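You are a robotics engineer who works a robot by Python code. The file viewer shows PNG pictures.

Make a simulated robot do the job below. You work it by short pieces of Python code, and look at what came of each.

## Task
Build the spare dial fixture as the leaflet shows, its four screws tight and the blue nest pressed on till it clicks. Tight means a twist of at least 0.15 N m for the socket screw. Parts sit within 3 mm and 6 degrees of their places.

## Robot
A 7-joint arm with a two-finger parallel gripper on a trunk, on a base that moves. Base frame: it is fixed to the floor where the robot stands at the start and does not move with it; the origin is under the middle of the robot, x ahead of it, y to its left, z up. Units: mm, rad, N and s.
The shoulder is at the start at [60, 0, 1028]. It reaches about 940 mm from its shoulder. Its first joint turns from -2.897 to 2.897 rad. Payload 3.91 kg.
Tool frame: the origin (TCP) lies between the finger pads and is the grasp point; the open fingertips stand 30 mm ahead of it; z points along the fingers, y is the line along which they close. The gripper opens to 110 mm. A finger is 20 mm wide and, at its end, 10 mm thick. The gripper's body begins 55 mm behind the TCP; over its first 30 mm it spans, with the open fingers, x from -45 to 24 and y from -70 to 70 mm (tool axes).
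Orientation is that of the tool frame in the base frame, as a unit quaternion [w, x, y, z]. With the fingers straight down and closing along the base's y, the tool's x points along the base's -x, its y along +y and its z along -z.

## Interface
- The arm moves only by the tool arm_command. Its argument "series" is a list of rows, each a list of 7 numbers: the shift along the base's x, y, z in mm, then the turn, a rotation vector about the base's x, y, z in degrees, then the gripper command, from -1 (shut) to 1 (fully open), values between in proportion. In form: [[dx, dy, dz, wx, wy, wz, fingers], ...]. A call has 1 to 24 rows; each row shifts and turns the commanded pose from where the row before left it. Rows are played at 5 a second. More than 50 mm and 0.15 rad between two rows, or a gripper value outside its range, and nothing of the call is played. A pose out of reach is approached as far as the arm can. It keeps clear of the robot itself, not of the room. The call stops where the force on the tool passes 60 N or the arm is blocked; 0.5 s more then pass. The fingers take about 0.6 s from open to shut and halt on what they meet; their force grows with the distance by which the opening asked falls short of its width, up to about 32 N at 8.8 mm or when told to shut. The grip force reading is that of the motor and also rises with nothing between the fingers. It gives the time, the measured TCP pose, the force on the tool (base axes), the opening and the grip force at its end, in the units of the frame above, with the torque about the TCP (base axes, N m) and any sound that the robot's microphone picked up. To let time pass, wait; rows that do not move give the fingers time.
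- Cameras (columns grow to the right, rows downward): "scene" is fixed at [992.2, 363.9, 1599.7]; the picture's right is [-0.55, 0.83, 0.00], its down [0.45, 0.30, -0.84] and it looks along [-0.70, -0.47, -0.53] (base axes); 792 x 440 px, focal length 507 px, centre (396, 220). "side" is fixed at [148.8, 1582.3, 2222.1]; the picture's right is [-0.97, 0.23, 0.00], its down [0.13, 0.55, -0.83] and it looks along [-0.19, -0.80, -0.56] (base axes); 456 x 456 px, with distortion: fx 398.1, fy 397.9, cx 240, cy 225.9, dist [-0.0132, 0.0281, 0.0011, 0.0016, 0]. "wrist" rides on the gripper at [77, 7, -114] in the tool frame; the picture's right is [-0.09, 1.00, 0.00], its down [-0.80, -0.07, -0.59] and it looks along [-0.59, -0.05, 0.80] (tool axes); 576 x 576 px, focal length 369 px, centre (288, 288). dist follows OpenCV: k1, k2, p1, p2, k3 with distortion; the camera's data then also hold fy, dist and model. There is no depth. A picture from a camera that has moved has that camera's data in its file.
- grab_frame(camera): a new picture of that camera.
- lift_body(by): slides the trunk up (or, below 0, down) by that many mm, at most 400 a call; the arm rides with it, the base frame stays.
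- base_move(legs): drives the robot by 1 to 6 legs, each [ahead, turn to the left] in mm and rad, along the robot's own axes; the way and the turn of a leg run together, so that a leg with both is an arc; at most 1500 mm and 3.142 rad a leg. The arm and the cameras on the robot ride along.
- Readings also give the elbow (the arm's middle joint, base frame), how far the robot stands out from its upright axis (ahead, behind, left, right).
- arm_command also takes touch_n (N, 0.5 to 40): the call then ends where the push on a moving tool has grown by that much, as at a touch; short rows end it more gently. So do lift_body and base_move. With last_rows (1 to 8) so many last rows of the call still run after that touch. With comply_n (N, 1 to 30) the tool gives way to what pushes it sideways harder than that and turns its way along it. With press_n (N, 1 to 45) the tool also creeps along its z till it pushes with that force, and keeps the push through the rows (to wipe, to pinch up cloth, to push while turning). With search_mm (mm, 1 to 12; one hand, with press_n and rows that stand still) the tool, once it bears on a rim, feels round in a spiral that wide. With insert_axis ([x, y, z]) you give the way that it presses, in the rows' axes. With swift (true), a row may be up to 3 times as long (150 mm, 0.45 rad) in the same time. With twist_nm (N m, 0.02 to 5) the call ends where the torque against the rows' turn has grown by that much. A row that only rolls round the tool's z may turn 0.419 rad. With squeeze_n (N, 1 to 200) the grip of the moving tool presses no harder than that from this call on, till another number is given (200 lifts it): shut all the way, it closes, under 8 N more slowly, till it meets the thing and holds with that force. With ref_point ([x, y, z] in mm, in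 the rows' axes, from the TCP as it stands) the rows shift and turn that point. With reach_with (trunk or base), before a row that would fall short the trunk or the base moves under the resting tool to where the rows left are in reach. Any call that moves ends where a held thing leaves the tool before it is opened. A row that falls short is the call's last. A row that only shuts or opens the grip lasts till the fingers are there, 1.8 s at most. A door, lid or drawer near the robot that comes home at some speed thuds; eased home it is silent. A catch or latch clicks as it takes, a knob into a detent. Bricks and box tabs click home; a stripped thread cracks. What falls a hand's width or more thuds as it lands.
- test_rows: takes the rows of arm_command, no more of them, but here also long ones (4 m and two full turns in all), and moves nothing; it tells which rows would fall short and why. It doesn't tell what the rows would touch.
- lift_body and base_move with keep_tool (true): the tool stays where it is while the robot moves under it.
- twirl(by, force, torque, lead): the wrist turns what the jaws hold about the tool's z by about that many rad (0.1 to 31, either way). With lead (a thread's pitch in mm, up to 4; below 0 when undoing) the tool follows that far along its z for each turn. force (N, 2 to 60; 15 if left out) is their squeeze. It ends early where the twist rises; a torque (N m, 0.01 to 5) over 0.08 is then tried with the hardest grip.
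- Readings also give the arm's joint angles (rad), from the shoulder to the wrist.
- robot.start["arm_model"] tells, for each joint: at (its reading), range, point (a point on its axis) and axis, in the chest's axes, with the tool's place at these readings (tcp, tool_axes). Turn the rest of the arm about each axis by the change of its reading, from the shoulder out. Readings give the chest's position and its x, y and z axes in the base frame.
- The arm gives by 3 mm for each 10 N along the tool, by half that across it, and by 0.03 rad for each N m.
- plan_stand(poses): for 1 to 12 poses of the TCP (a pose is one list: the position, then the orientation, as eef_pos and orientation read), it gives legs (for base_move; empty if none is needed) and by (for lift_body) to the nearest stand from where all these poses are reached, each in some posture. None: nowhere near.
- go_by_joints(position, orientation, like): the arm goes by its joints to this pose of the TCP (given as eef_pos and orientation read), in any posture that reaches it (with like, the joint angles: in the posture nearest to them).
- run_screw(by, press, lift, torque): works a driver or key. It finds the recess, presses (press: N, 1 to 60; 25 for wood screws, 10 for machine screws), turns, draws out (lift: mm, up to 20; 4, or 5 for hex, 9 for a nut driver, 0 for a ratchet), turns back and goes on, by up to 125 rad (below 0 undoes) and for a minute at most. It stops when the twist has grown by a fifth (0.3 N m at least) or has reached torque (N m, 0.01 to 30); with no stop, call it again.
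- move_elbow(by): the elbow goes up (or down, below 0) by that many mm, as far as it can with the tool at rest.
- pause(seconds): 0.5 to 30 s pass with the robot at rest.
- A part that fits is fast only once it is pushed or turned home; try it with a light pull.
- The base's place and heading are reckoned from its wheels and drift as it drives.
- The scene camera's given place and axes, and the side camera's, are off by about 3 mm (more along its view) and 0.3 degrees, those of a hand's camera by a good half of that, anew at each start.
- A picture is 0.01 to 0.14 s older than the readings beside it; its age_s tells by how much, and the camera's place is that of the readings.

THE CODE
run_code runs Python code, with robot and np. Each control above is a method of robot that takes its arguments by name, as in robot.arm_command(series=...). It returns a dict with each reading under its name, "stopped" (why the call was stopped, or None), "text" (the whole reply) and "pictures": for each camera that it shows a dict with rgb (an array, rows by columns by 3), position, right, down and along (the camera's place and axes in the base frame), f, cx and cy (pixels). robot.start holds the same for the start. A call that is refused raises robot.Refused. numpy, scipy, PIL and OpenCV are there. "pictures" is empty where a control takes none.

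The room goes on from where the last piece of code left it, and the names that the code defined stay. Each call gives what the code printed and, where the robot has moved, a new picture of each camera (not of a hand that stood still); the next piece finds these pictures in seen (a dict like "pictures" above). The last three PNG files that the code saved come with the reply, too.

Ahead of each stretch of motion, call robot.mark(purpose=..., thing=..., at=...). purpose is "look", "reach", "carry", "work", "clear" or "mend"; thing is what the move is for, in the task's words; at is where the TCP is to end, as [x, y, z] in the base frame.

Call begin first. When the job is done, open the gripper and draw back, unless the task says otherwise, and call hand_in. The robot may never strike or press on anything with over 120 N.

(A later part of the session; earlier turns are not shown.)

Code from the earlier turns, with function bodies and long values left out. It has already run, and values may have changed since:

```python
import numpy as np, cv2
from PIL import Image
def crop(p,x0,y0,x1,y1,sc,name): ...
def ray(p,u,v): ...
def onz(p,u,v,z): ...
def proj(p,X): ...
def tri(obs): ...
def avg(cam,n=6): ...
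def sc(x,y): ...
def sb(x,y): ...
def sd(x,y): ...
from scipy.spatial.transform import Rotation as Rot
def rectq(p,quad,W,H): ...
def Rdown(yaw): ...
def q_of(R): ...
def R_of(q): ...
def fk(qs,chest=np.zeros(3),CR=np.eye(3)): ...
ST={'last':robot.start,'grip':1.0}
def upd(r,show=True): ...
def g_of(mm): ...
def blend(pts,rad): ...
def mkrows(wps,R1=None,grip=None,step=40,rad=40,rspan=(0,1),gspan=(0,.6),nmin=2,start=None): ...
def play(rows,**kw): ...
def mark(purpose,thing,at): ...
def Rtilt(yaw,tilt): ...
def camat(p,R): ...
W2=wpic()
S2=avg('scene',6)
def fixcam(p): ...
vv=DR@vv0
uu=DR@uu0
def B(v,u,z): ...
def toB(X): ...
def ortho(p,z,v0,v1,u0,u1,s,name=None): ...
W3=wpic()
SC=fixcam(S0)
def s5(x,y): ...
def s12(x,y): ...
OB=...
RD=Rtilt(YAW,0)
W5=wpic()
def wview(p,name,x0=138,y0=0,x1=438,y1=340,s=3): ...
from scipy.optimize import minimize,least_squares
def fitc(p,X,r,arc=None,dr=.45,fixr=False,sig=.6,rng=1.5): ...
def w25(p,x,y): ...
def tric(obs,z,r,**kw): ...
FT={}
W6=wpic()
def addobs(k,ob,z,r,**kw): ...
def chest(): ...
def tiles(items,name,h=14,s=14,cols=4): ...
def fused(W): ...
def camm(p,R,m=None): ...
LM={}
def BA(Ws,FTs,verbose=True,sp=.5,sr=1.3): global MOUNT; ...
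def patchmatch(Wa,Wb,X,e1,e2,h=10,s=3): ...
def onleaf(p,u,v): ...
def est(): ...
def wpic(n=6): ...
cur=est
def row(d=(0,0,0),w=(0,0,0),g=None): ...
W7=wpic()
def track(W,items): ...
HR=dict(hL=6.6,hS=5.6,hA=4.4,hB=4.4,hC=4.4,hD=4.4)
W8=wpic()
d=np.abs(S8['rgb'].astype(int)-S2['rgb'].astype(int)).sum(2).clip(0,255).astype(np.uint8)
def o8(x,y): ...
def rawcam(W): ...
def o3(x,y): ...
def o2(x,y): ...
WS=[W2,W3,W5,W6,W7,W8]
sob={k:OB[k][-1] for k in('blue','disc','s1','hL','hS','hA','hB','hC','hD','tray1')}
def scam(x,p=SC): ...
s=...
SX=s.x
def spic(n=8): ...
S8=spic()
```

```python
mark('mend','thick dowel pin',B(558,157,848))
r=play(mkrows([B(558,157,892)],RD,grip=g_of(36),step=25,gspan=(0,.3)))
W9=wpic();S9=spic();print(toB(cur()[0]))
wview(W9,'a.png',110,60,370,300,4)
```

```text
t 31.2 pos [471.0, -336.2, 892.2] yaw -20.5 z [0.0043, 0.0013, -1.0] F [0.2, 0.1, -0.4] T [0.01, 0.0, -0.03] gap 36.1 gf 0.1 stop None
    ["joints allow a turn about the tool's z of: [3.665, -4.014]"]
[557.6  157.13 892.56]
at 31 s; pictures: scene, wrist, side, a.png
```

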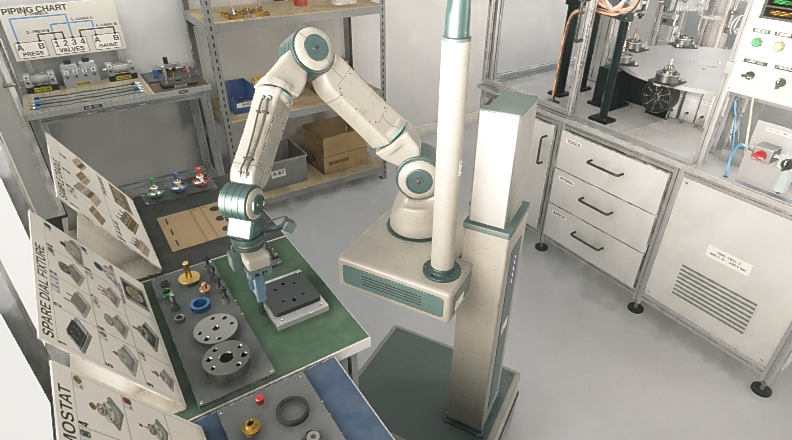

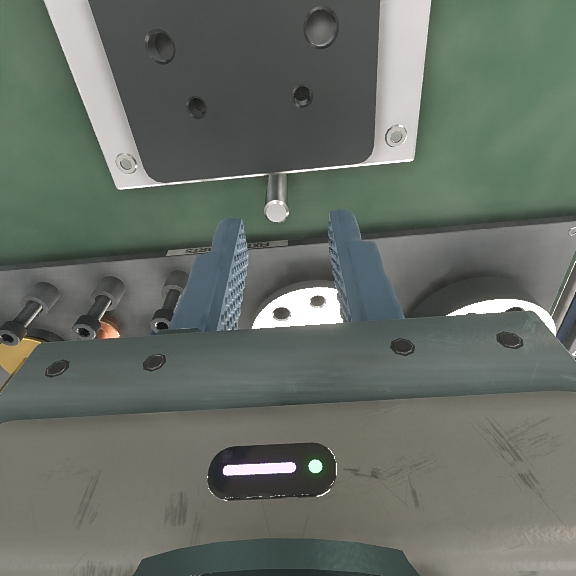

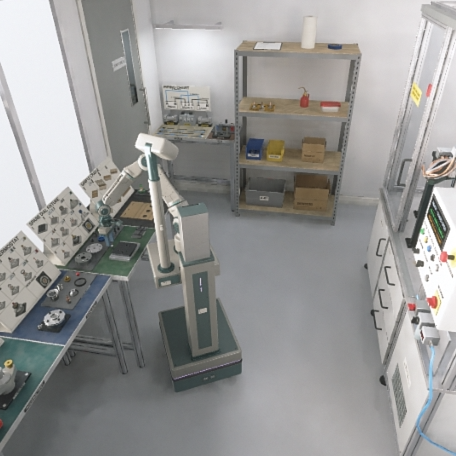

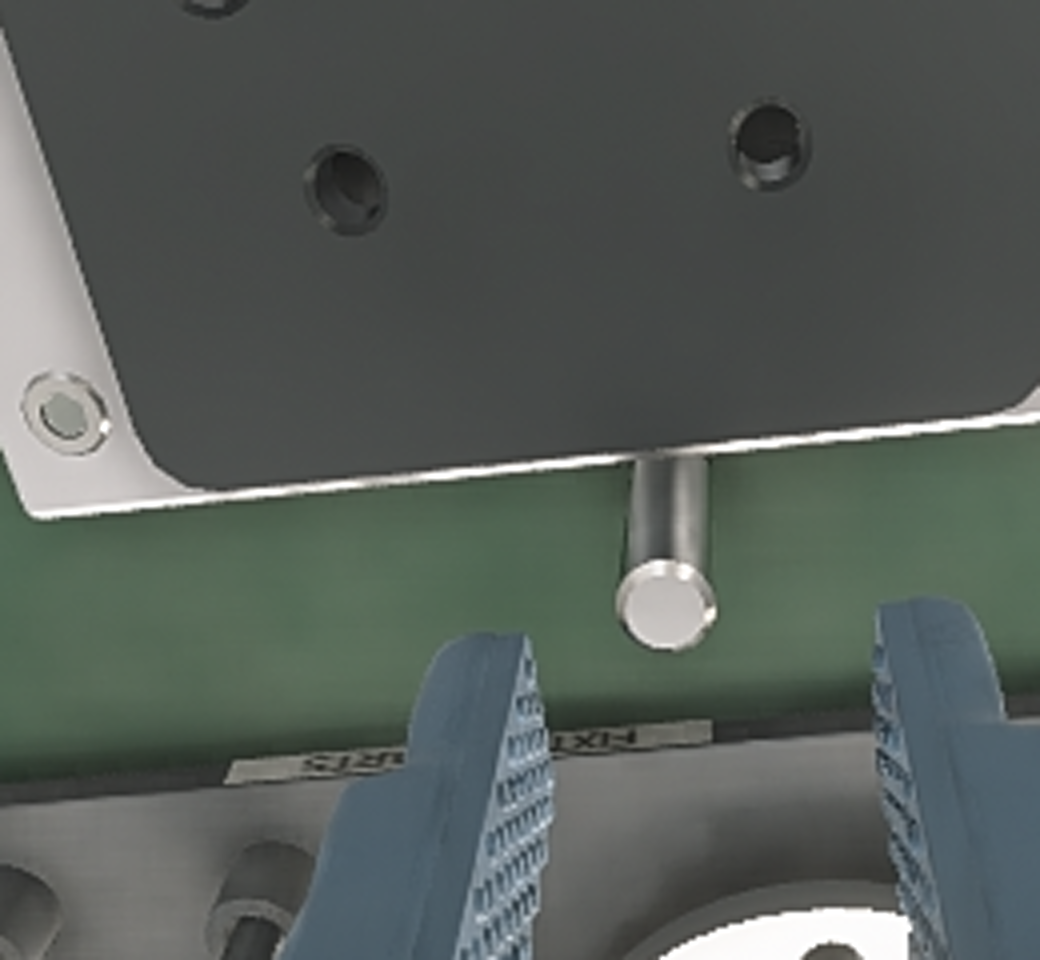

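```python
def setpose(W,p,R):
    W['est']=(p,R);W.update(camm(p,R))
    if W['q']==ST['last']['joint angles']: ST['last']['est']=W['est']
def refine(W,obs,sp=.5,sr=1.3,verbose=True):
    p0,R0=fused(W);X=np.array([o[0] for o in obs]);uv=np.array([o[1] for o in obs])
    f=lambda x:(p0+x[:3],Rot.from_rotvec(x[3:]*1e-3).as_matrix()@R0)
    s=least_squares(lambda x:np.r_[x[:3]/sp,x[3:]/sr,((proj(camm(*f(x)),X)-uv)/.35).ravel()],np.zeros(6),loss='soft_l1',f_scale=2)
    setpose(W,*f(s.x))
    if verbose: print('refined',toB(W['est'][0]),s.x,'res px',np.abs(s.fun[6:]*.35).max().round(2),len(obs))
PC=np.mean([LM[k] for k in HR],0);print(toB(PC))
for k in HR: LM[k][2]=PC[2]
def onplate(W,keys,ref=None):
    ref=W8 if ref is None else ref;obs=[]
    for k in keys:
        X=onz(ref,*[o for o in FT[k] if o[0] is ref][0][1:],LM[k][2]);m=patchmatch(ref,W,X,uu,vv,h=HR.get(k,5)+1.5,s=5)
        if m and m[0]>.6: obs.append((LM[k],m[1]));FT[k]=[o for o in FT[k] if o[0] is not W]+[(W,*m[1])]
    refine(W,obs)
onplate(W9,['hL','hS','hA','hB','bA','bB'])
o9=(W9,110+666/4-.5,60+612/4-.5)
X,e=tri([o9,(S8,245+355/24-.5,288+282/24-.5)]);print(toB(X),e)
for z in(842,845,848): C,rr=fitc(W9,onz(*o9,z),4.9,rng=.5);print(toB(C),rr)
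```

```text
[485.95 170.19 824.6 ]
refined [557.45 157.57 892.44] [-0.3  -0.36 -0.13  0.06  0.56  1.13] res px 1.74 5
[556.93 162.63 839.54] [0.02, 0.02]
[555.96 162.46 842.  ] 4.835504182801945
[553.51 162.   845.  ] 5.616215197948902
[552.14 161.79 848.  ] 5.509561575874201
at 31 s; pictures: none, as the robot has not moved
```

```python
tg=B(557.3,162.7,844.5)
r=play(mkrows([tg+[0,0,22],tg],RD,step=18,rad=15,rspan=(0,.6)))
W10=wpic();print(toB(cur()[0]))
onplate(W10,['hL','hS','hA','hB','bA','bB'])
wview(W10,'a.png',210,180,370,300,8)
```

```text
t 32.6 pos [468.2, -341.8, 842.5] yaw -19.9 z [-0.0027, -0.0036, -1.0] F [-1.4, 1.1, -0.4] T [-0.02, 0.0, -0.02] gap 36.1 gf 0.1 stop None
    ["joints allow a turn about the tool's z of: [3.84, -4.014]"]
[557.27 162.34 843.26]
refined [557.84 162.49 843.82] [ 0.48 -0.34  0.56  0.49  0.6   0.97] res px 1.9 5
at 33 s; pictures: scene, wrist, side, a.png
```

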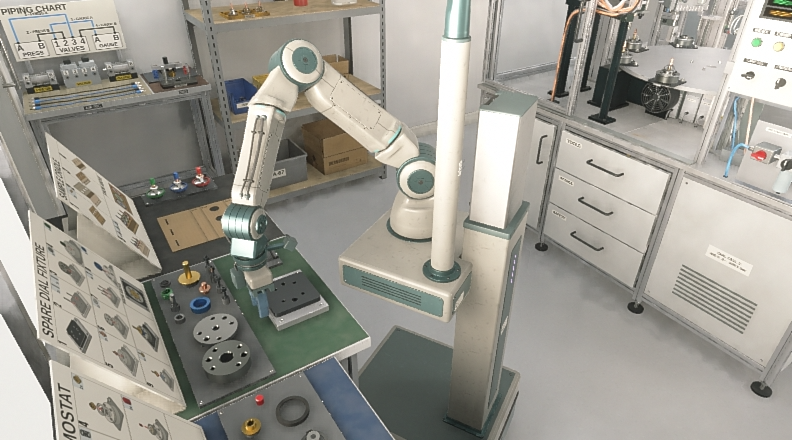

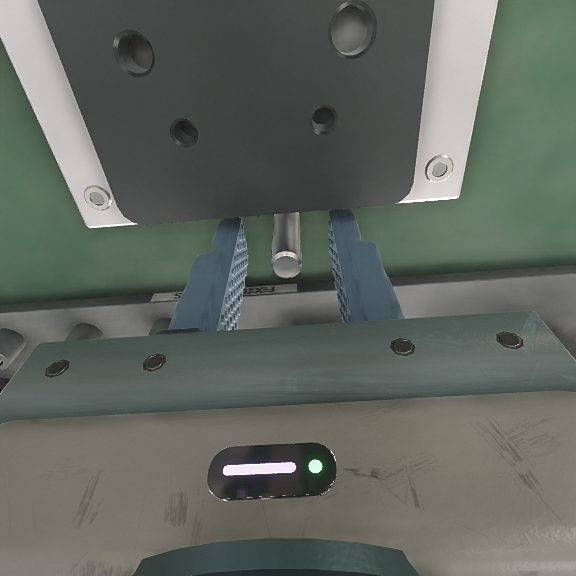

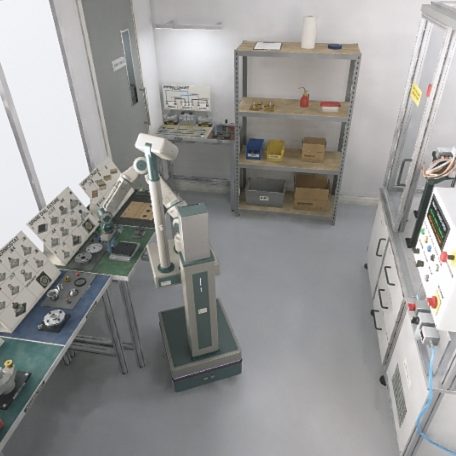

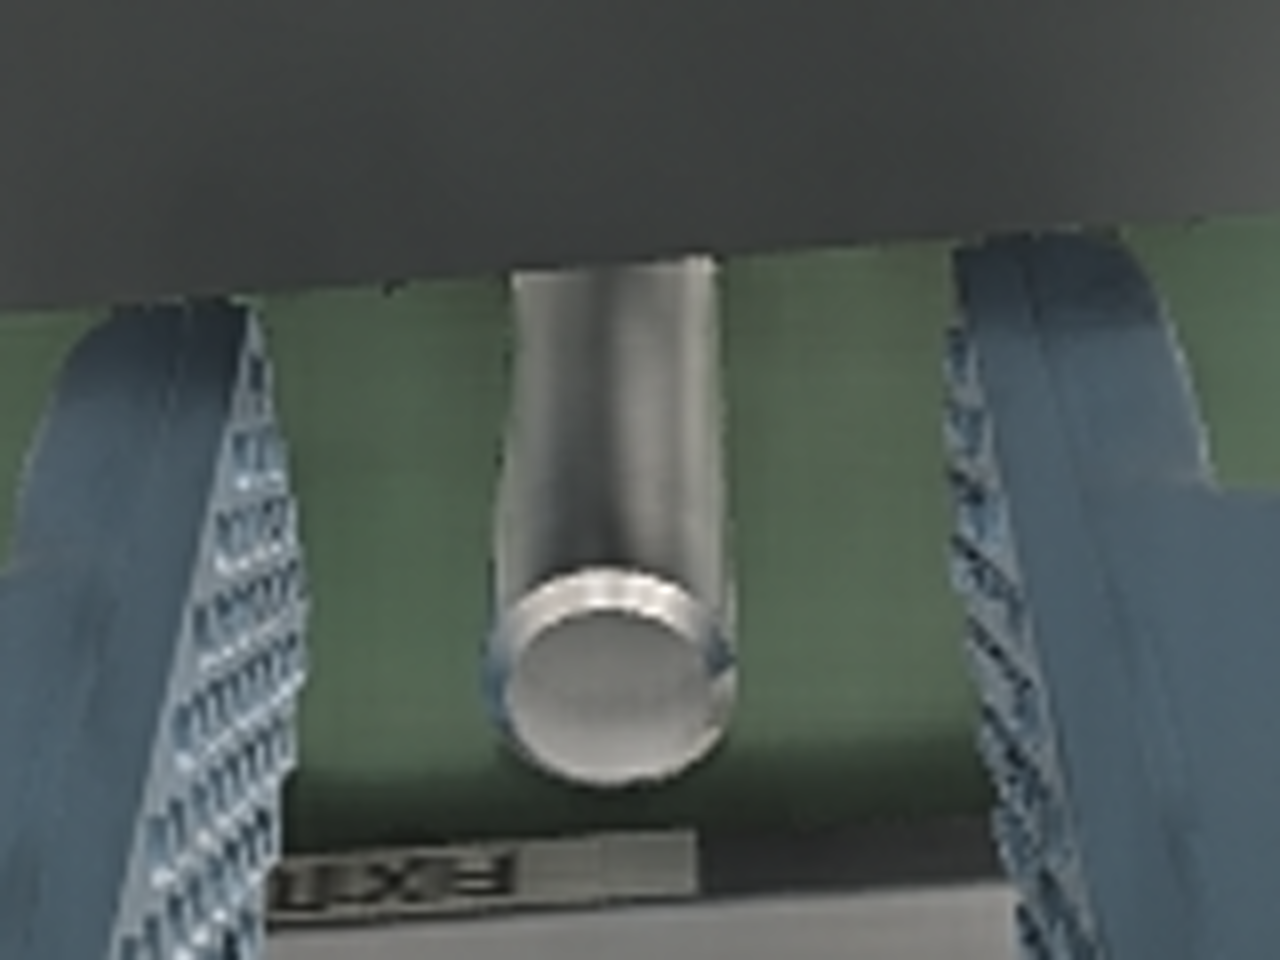

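```python
def w8(W,x,y): return (W,210+(x+.5)/8-.5,180+(y+.5)/8-.5)
X,e=tri([o9,w8(W10,612,696)]);print(toB(X),e);PINL=X
p,R=cur();print('in tool',R.T@(X-p))
r=play([row(g=-1),row(g=-1)],squeeze_n=22)
W11=wpic()
r=play([row((0,0,2)),row((0,0,2))])
W12=wpic()
def side(ws,name,x0=245,y0=185,x1=330,y1=290,s=8):
    Image.fromarray(np.hstack([cv2.resize(np.ascontiguousarray(p['rgb'][y0:y1,x0:x1]),None,fx=s,fy=s,interpolation=cv2.INTER_CUBIC) for p in ws])).save(name)
side([W11,W12],'a.png')
```

```text
[555.75 162.48 842.09] [0.04, 0.04]
in tool [2.09 0.03 1.73]
t 34.0 pos [469.0, -342.2, 845.0] yaw -19.9 z [-0.003, -0.0056, -1.0] F [-0.3, 0.2, -0.4] T [0.01, 0.0, -0.02] gap 11.1 gf 21.4 stop None
    ['mean force: [-0.11, -0.14, -0.12]', "joints allow a turn about the tool's z of: [3.84, -4.014]"]
t 34.7 pos [468.4, -340.4, 847.6] yaw -19.9 z [-0.003, -0.0056, -1.0] F [-0.5, -0.4, 0.8] T [0.02, -0.01, -0.02] gap 11.1 gf 21.1 stop None
    ["joints allow a turn about the tool's z of: [3.84, -4.014]"]
at 35 s; pictures: scene, wrist, side, a.png
```

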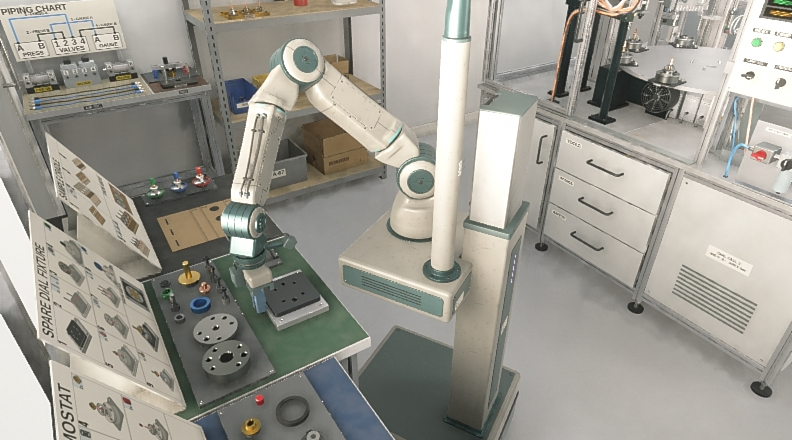

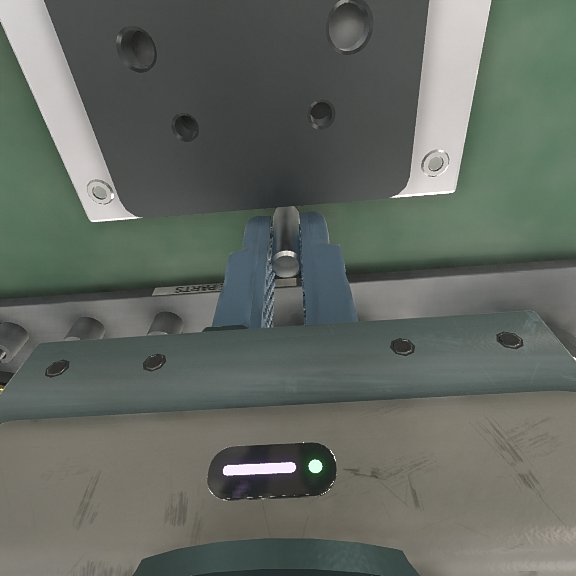

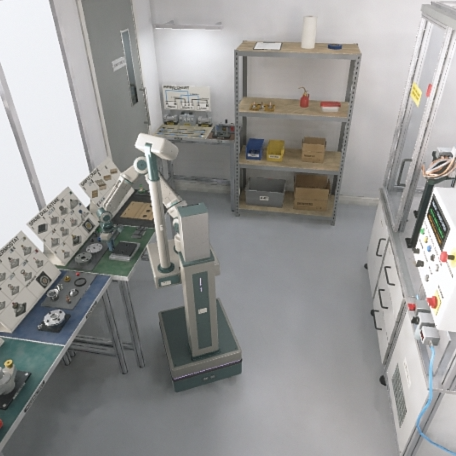

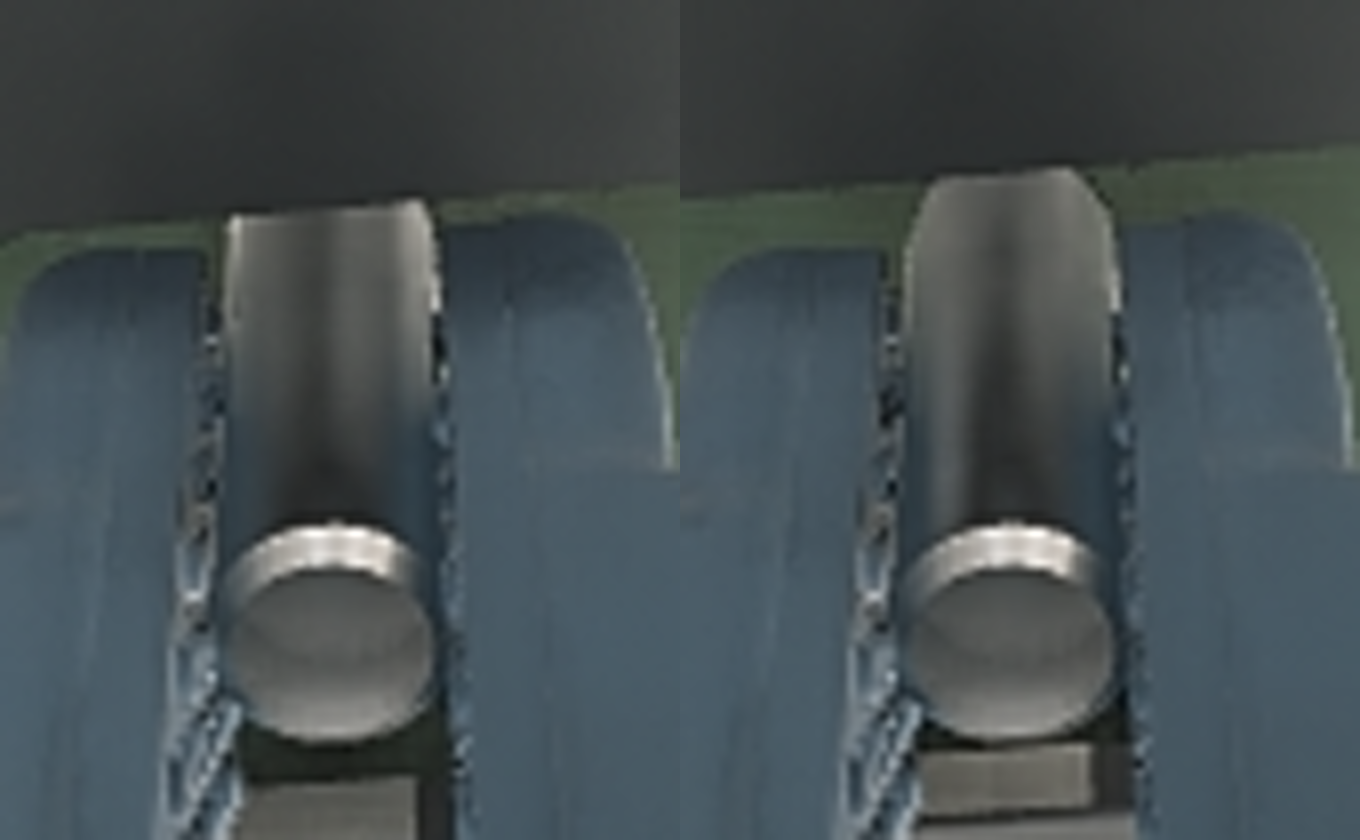

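```python
tg=LM['hL']+[0,0,53]+1.5*vv;p0=cur()[0]
mark('carry','thick dowel pin',LM['hL']+[0,0,36])
r=play(mkrows([[*p0[:2],890],[*tg[:2],890],tg],RD,step=24,rad=14,rspan=(.3,.9)))
W13=wpic();S13=spic();print(toB(cur()[0]),toB(tg))
onplate(W13,['hS','hC','hB','hD','bC','bD'])
wview(W13,'a.png',210,160,370,300,7);crop(S13,270,270,320,320,16,'c.png')
```

```text
t 36.8 pos [410.0, -293.0, 877.2] yaw -20.4 z [-0.0075, 0.0034, -1.0] F [-0.4, 0.7, 0.1] T [-0.02, 0.02, -0.01] gap 11.1 gf 21.2 stop None
    ["joints allow a turn about the tool's z of: [3.491, -4.189]"]
[487.1  137.11 877.43] [487.57 137.15 877.6 ]
refined [486.63 137.31 877.51] [-0.51 -0.03  0.08 -0.43  0.35  0.46] res px 0.38 5
at 37 s; pictures: scene, wrist, side, a.png, c.png
```

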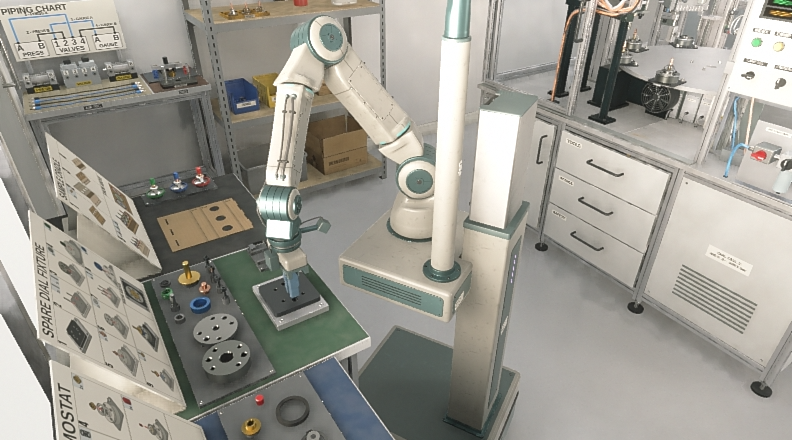

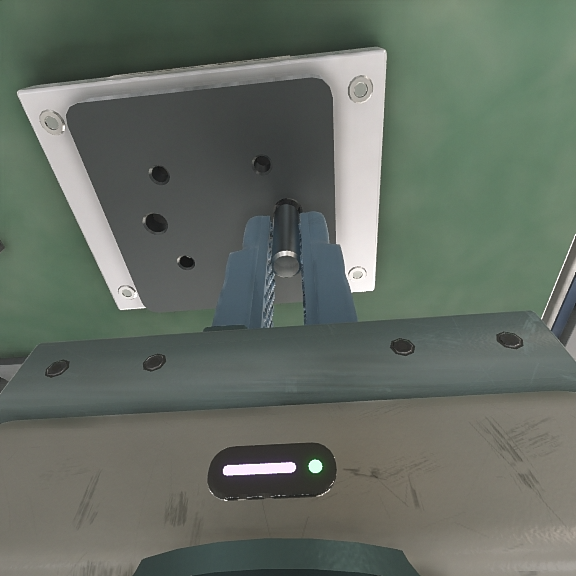

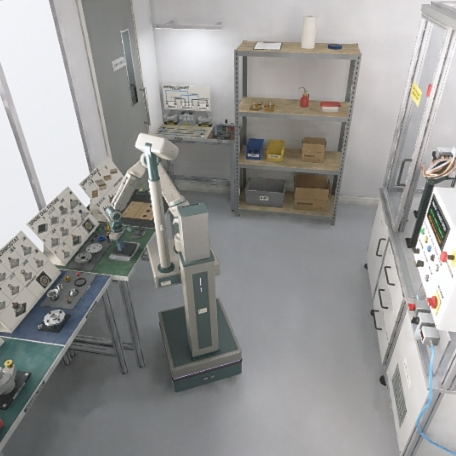

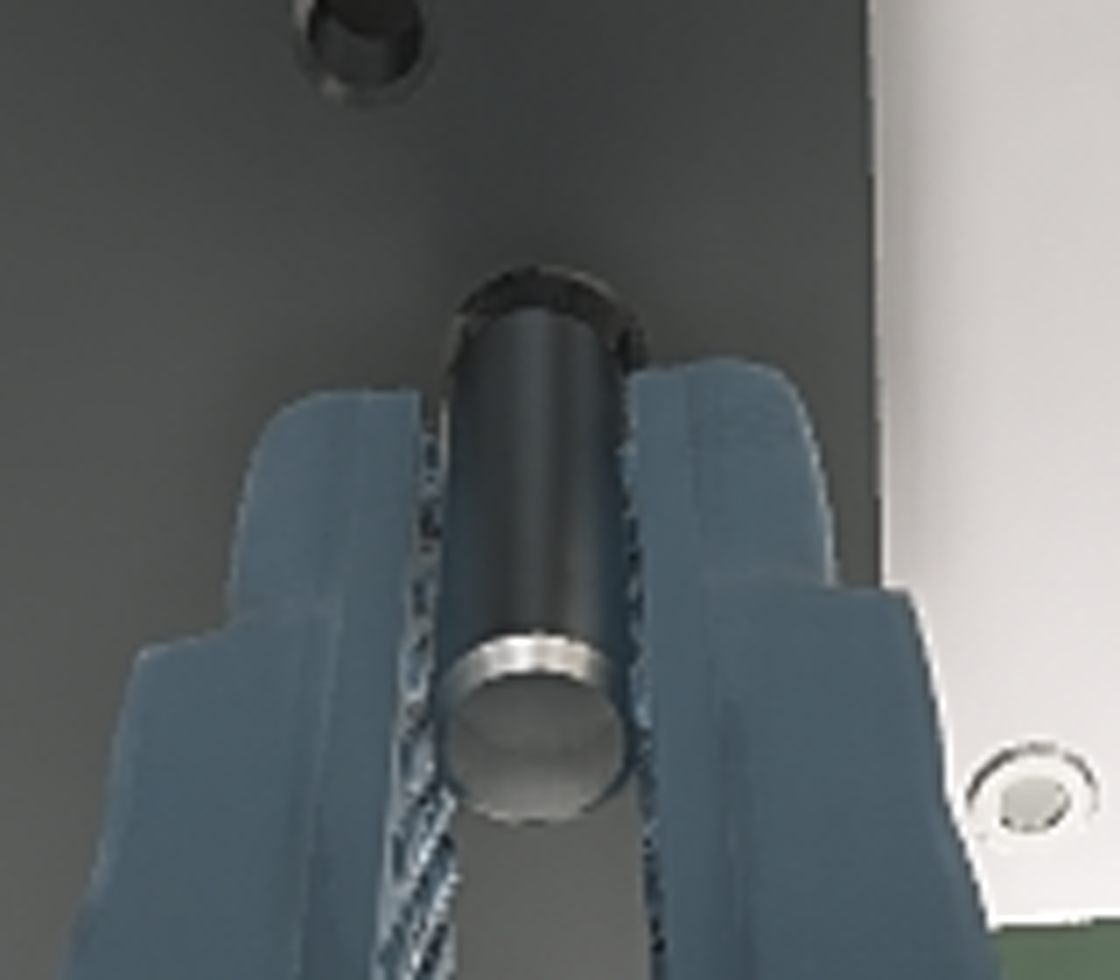

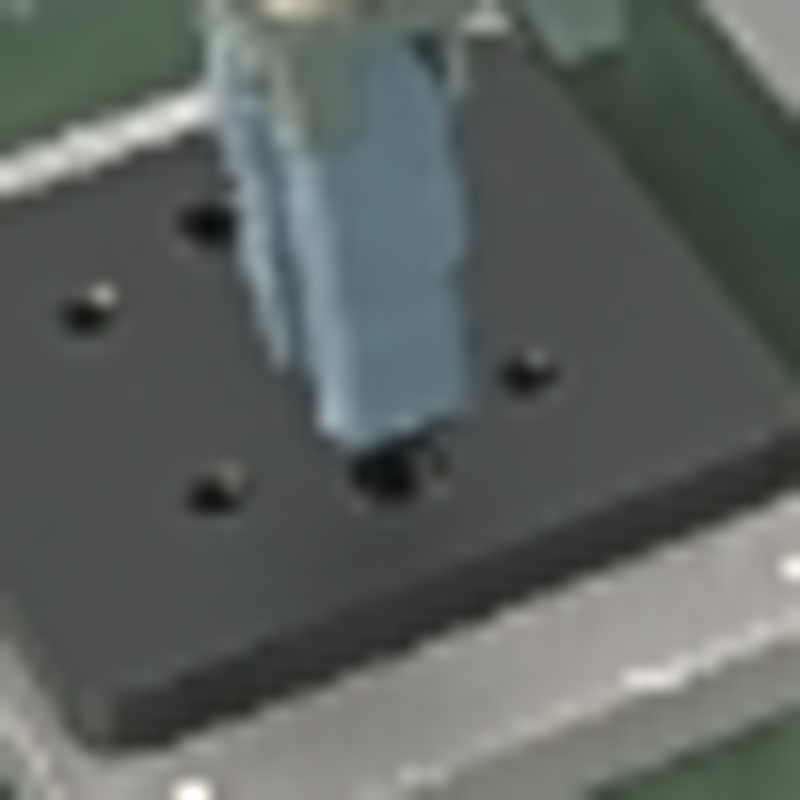

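```python
TC=camm(np.zeros(3),np.eye(3))
def w7(W,x,y): return (W,210+(x+.5)/7-.5,160+(y+.5)/7-.5)
for z in(1,2,3,4): print('top',onz(*w7(TC,534,746),z))
for z in(40,42,44,46): print('bottom near edge',onz(*w7(TC,535,307),z))
p,R=cur();print('hole in tool',R.T@(LM['hL']-p),R[:,2]@vv,R[:,2]@uu)
def overlay(W,circles,name,x0=210,y0=160,x1=370,y1=300,s=7,gain=1.):
    c=cv2.resize(np.ascontiguousarray((W['rgb'][y0:y1,x0:x1]*gain).clip(0,255).astype(np.uint8)),None,fx=s,fy=s,interpolation=cv2.INTER_CUBIC)
    for X,rr,col in circles:
        a=np.linspace(0,2*np.pi,max(24,int(rr*4)),endpoint=False)
        for u,v in (proj(W,X+rr*(np.cos(a)[:,None]*uu+np.sin(a)[:,None]*vv))+.5-[x0,y0])*s-.5: cv2.circle(c,(int(round(u)),int(round(v))),1,col,-1)
    Image.fromarray(c).save(name)
RED=(255,0,0);GRN=(0,255,0);YEL=(255,255,0)
overlay(W13,[(LM['hL'],6.9,RED),(LM['hD'],4.6,RED),(p+R@[2,0,44],6,GRN),(p+R@[2,0,2],4.9,GRN)],'a.png',gain=1.8)
```

```text
top [ 2.75 -0.03  1.  ]
top [ 2.1  -0.09  2.  ]
top [ 1.46 -0.15  3.  ]
top [ 0.81 -0.22  4.  ]
bottom near edge [10.46  0.63 40.  ]
bottom near edge [ 9.59  0.55 42.  ]
bottom near edge [ 8.73  0.46 44.  ]
bottom near edge [ 7.86  0.38 46.  ]
hole in tool [ 0.14  0.21 52.92] -0.00809752940052383 0.0009322114512111658
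at 37 s; pictures: a.png
```

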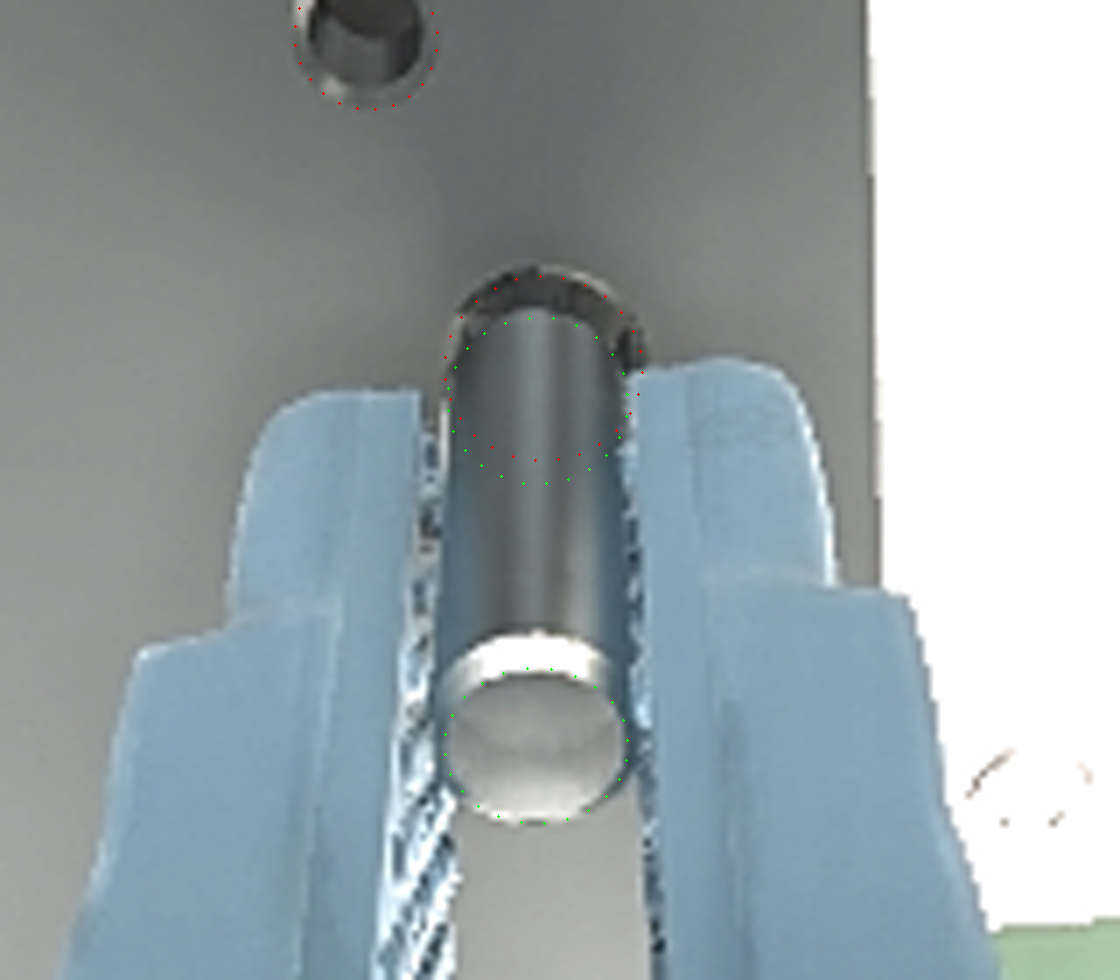

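```python
def rotv(R1,R0=None): return np.degrees(Rot.from_matrix(R1@(cur()[1] if R0 is None else R0).T).as_rotvec())
def insert(xy,R1,zhover,zend,touch=6,step=2.,**kw):
    p0=cur()[0];d=np.array([*xy[:2],zhover])-p0;w=rotv(R1)
    n=max(1,int(np.ceil(np.linalg.norm(d)/4.5)));rows=[row(d/n,w/n) for i in range(n)]
    n=int(np.ceil((zhover-zend)/step));rows+=[row((0,0,(zend-zhover)/n)) for i in range(n)]
    r=play(rows,touch_n=touch,**kw);F=np.array(r['force']);print('   B',toB(cur()[0]),'Fvu',np.round([F@vv,F@uu,F[2]],1));return r
r=insert(B(487.8,137.0,0),RD,875,856.5)
W14=wpic();print(toB(cur()[0]))
wview(W14,'a.png',210,160,370,300,7)
```

```text
t 39.6 pos [410.9, -294.1, 859.1] yaw -20.4 z [0.0023, 0.0016, -1.0] F [-0.2, -0.4, 1.1] T [-0.02, 0.03, -0.01] gap 11.1 gf 21.1 stop stopped in row 11: the force on the tool changed by as much as was asked; the commanded pose now lies on the row's line, as far along as the tool got
    ["joints allow a turn about the tool's z of: [3.665, -4.189]", "stopped in row 11: the force on the tool changed by as much as was asked; the commanded pose now lies on the row's line, as far along as the tool got"]
   B [487.38 137.28 859.12] Fvu [-0.   0.4  1.1]
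[487.7  136.83 859.61]
at 40 s; pictures: scene, wrist, side, a.png
```

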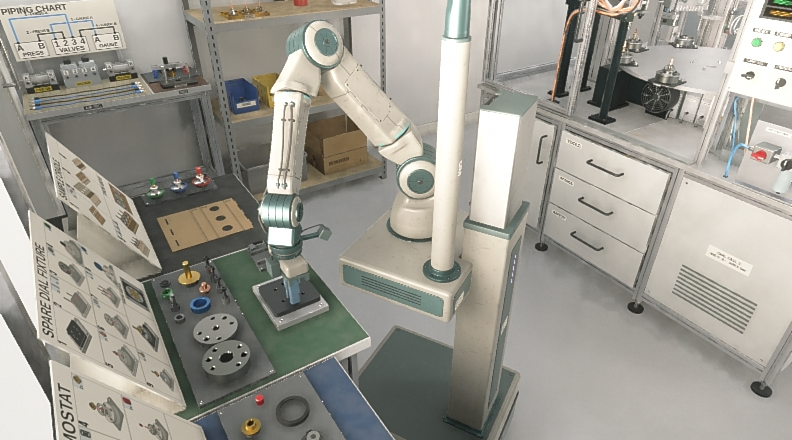

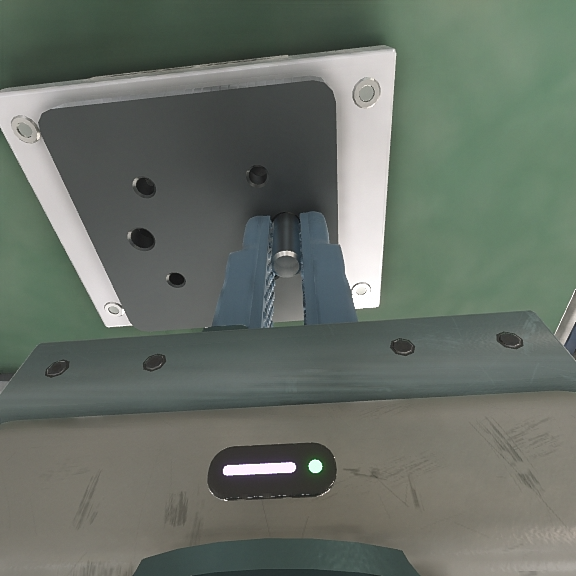

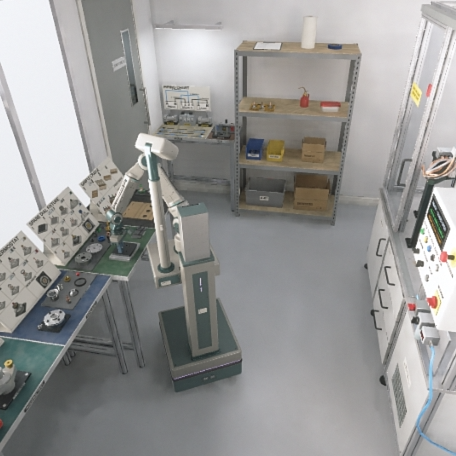

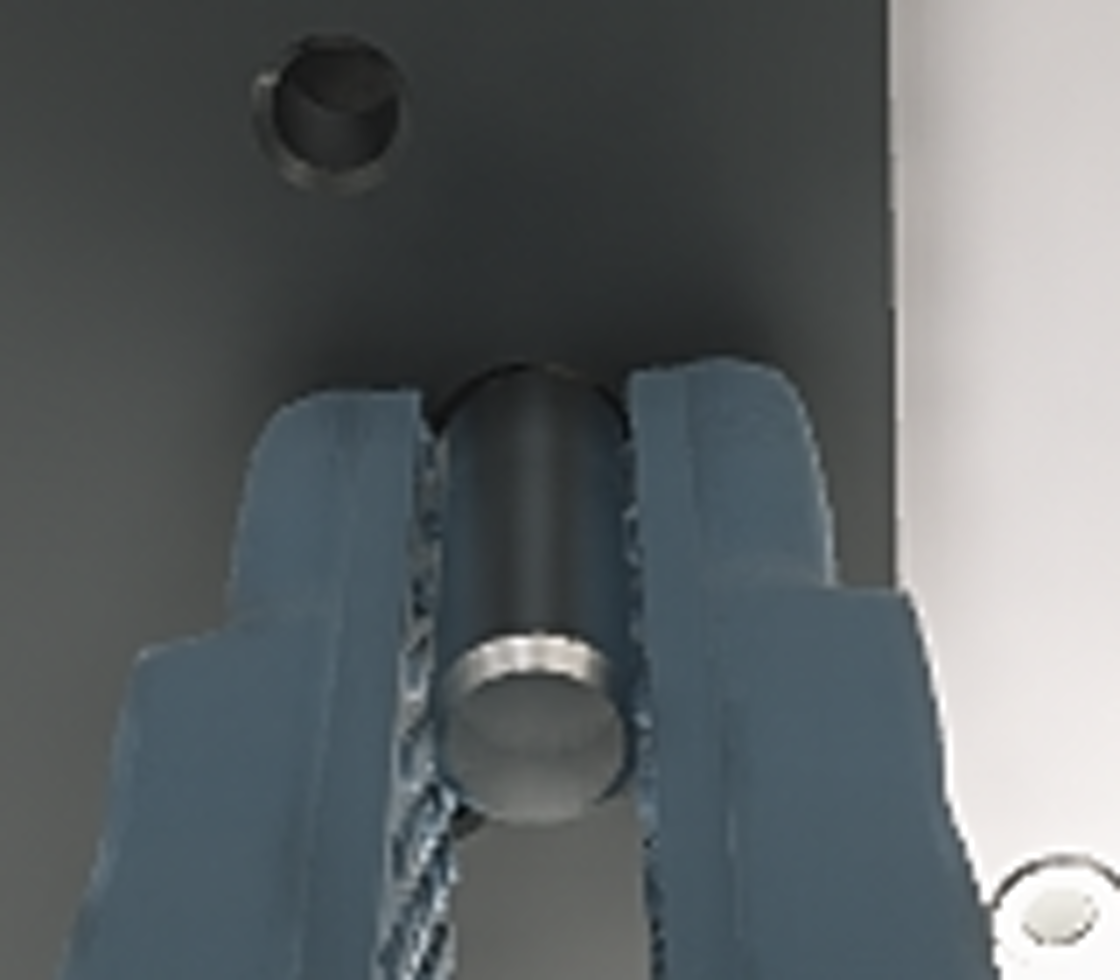

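```python
p0=cur()[0];mark('clear','thick dowel pin',p0+[0,0,45])
r=play([row(g=g_of(34))])
tg=B(719.1,274.2,890)
mark('reach','thin dowel pin',B(719.1,274.2,851))
r=play(mkrows([[*p0[:2],912],[*tg[:2],912],tg],RD,step=42,rad=20,rspan=(.2,.9)))
W15=wpic();print(toB(cur()[0]))
def ontray(W,items):
    obs=[]
    for k,r in items:
        uv=proj(W,LM[k])
        if not(15<uv[0]<560 and 15<uv[1]<320): continue
        C,rr=addobs(k,(W,*uv),LM[k][2],r,rng=1.2);obs.append((LM[k],proj(W,C)))
    refine(W,obs)
ontray(W15,[('cflange',12.6),('blue',21.5),('bflange',24.9),('discA',4.7),('discB',4.6),('tray1',2.9)])
wview(W15,'a.png',130,120,400,300,5)
```

```text
t 40.2 pos [411.1, -294.0, 859.0] yaw -20.4 z [0.0023, 0.0016, -1.0] F [0.3, -0.3, -0.1] T [-0.01, -0.02, -0.01] gap 34.1 gf 0.2 stop None
    ['mean force: [-0.27, -0.11, 0.29]', "joints allow a turn about the tool's z of: [3.665, -4.189]"]
t 42.7 pos [580.2, -502.6, 889.5] yaw -19.9 z [0.0023, 0.0016, -1.0] F [-0.3, -0.6, 1.2] T [0.04, 0.01, 0.04] gap 34.1 gf 0.2 stop None
    ["joints allow a turn about the tool's z of: [3.665, -3.491]"]
[718.7  274.41 890.09]
refined [719.17 273.76 890.29] [ 0.67  0.45  0.21  0.24 -0.27  0.96] res px 0.3 6
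at 43 s; pictures: scene, wrist, side, a.png
```

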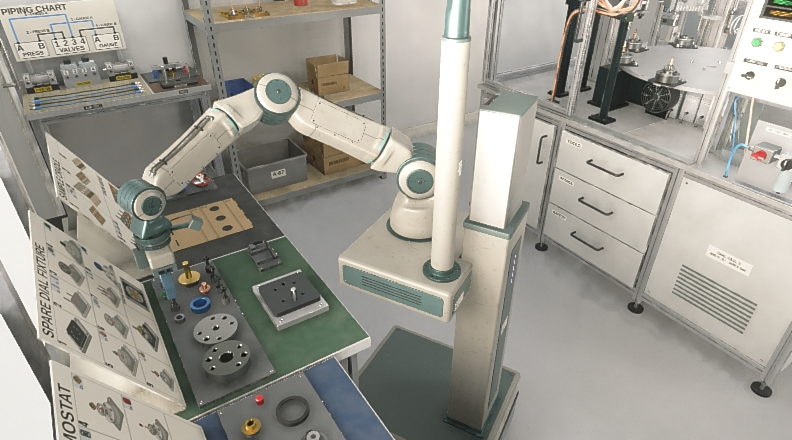

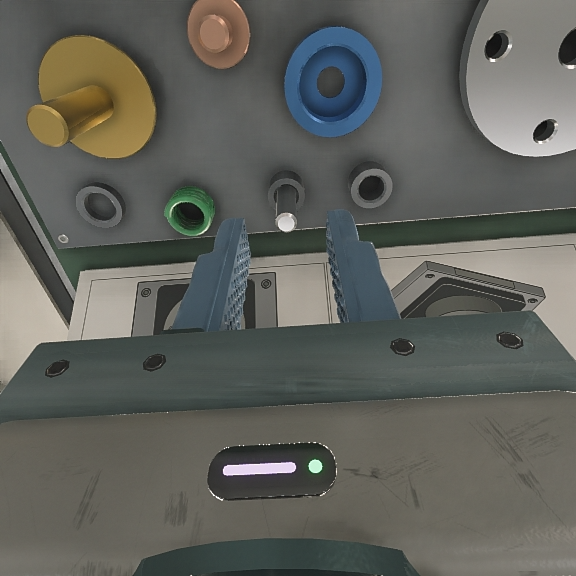

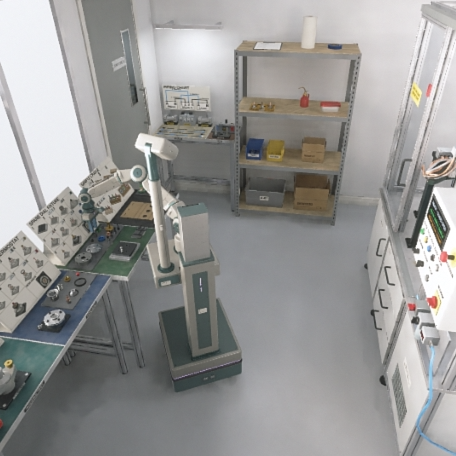

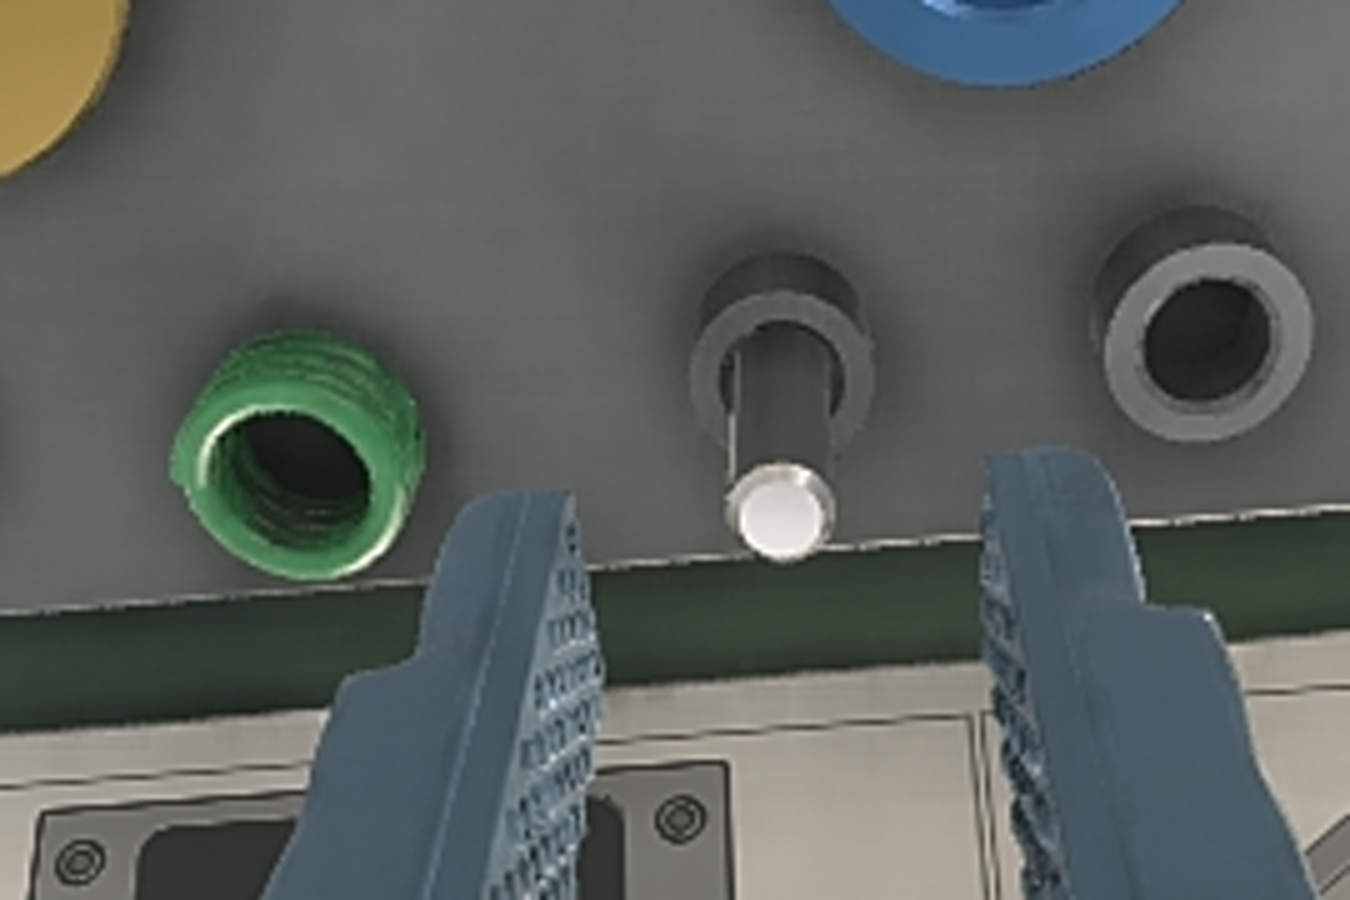

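```python
def w5(W,x,y): return (W,130+(x+.5)/5-.5,120+(y+.5)/5-.5)
print(addobs('pinS',w5(W15,781,519),849.3,3.95,rng=.6))
X,e=tri(FT['pinS']);LM['pinS']=X;print('pinS',toB(X),e)
X,e=tri([w5(W15,783,378),w25(W5,546,457),o3(911,209)]);print('holder',toB(X),e);HS=X
X,e=tri([w5(W15,295,480),w25(W5,337,498),w25(W6,243,632),o3(1085,178)]);print('spring',toB(X),e);SPR=X
overlay(W15,[(LM['pinS'],3.95,RED),(HS,9.3,RED),(np.r_[LM['pinS'][:2],HS[2]],5,YEL),(np.r_[HS[:2],804],9.3,RED),(SPR,10.5,RED),(SPR,7.5,RED),(np.r_[SPR[:2],804],10.5,YEL)],'a.png',130,140,400,260,6)
overlay(W7,[(LM['pinS'],3.95,RED),(HS,9.3,RED),(np.r_[LM['pinS'][:2],HS[2]],5,YEL),(np.r_[HS[:2],804],9.3,RED),(SPR,10.5,RED),(SPR,7.5,RED),(np.r_[SPR[:2],804],10.5,YEL)],'b.png',30,170,270,290,6)
```

```text
(array([ 581.24, -502.65,  849.3 ]), np.float64(3.8789378027528243))
pinS [719.08 274.13 849.39] [0.01, 0.03, 0.02]
holder [719.46 274.24 815.24] [0.32, 0.28, 0.22]
spring [723.56 327.   821.87] [0.22, 0.2, 0.37, 0.71]
at 43 s; pictures: a.png, b.png
```

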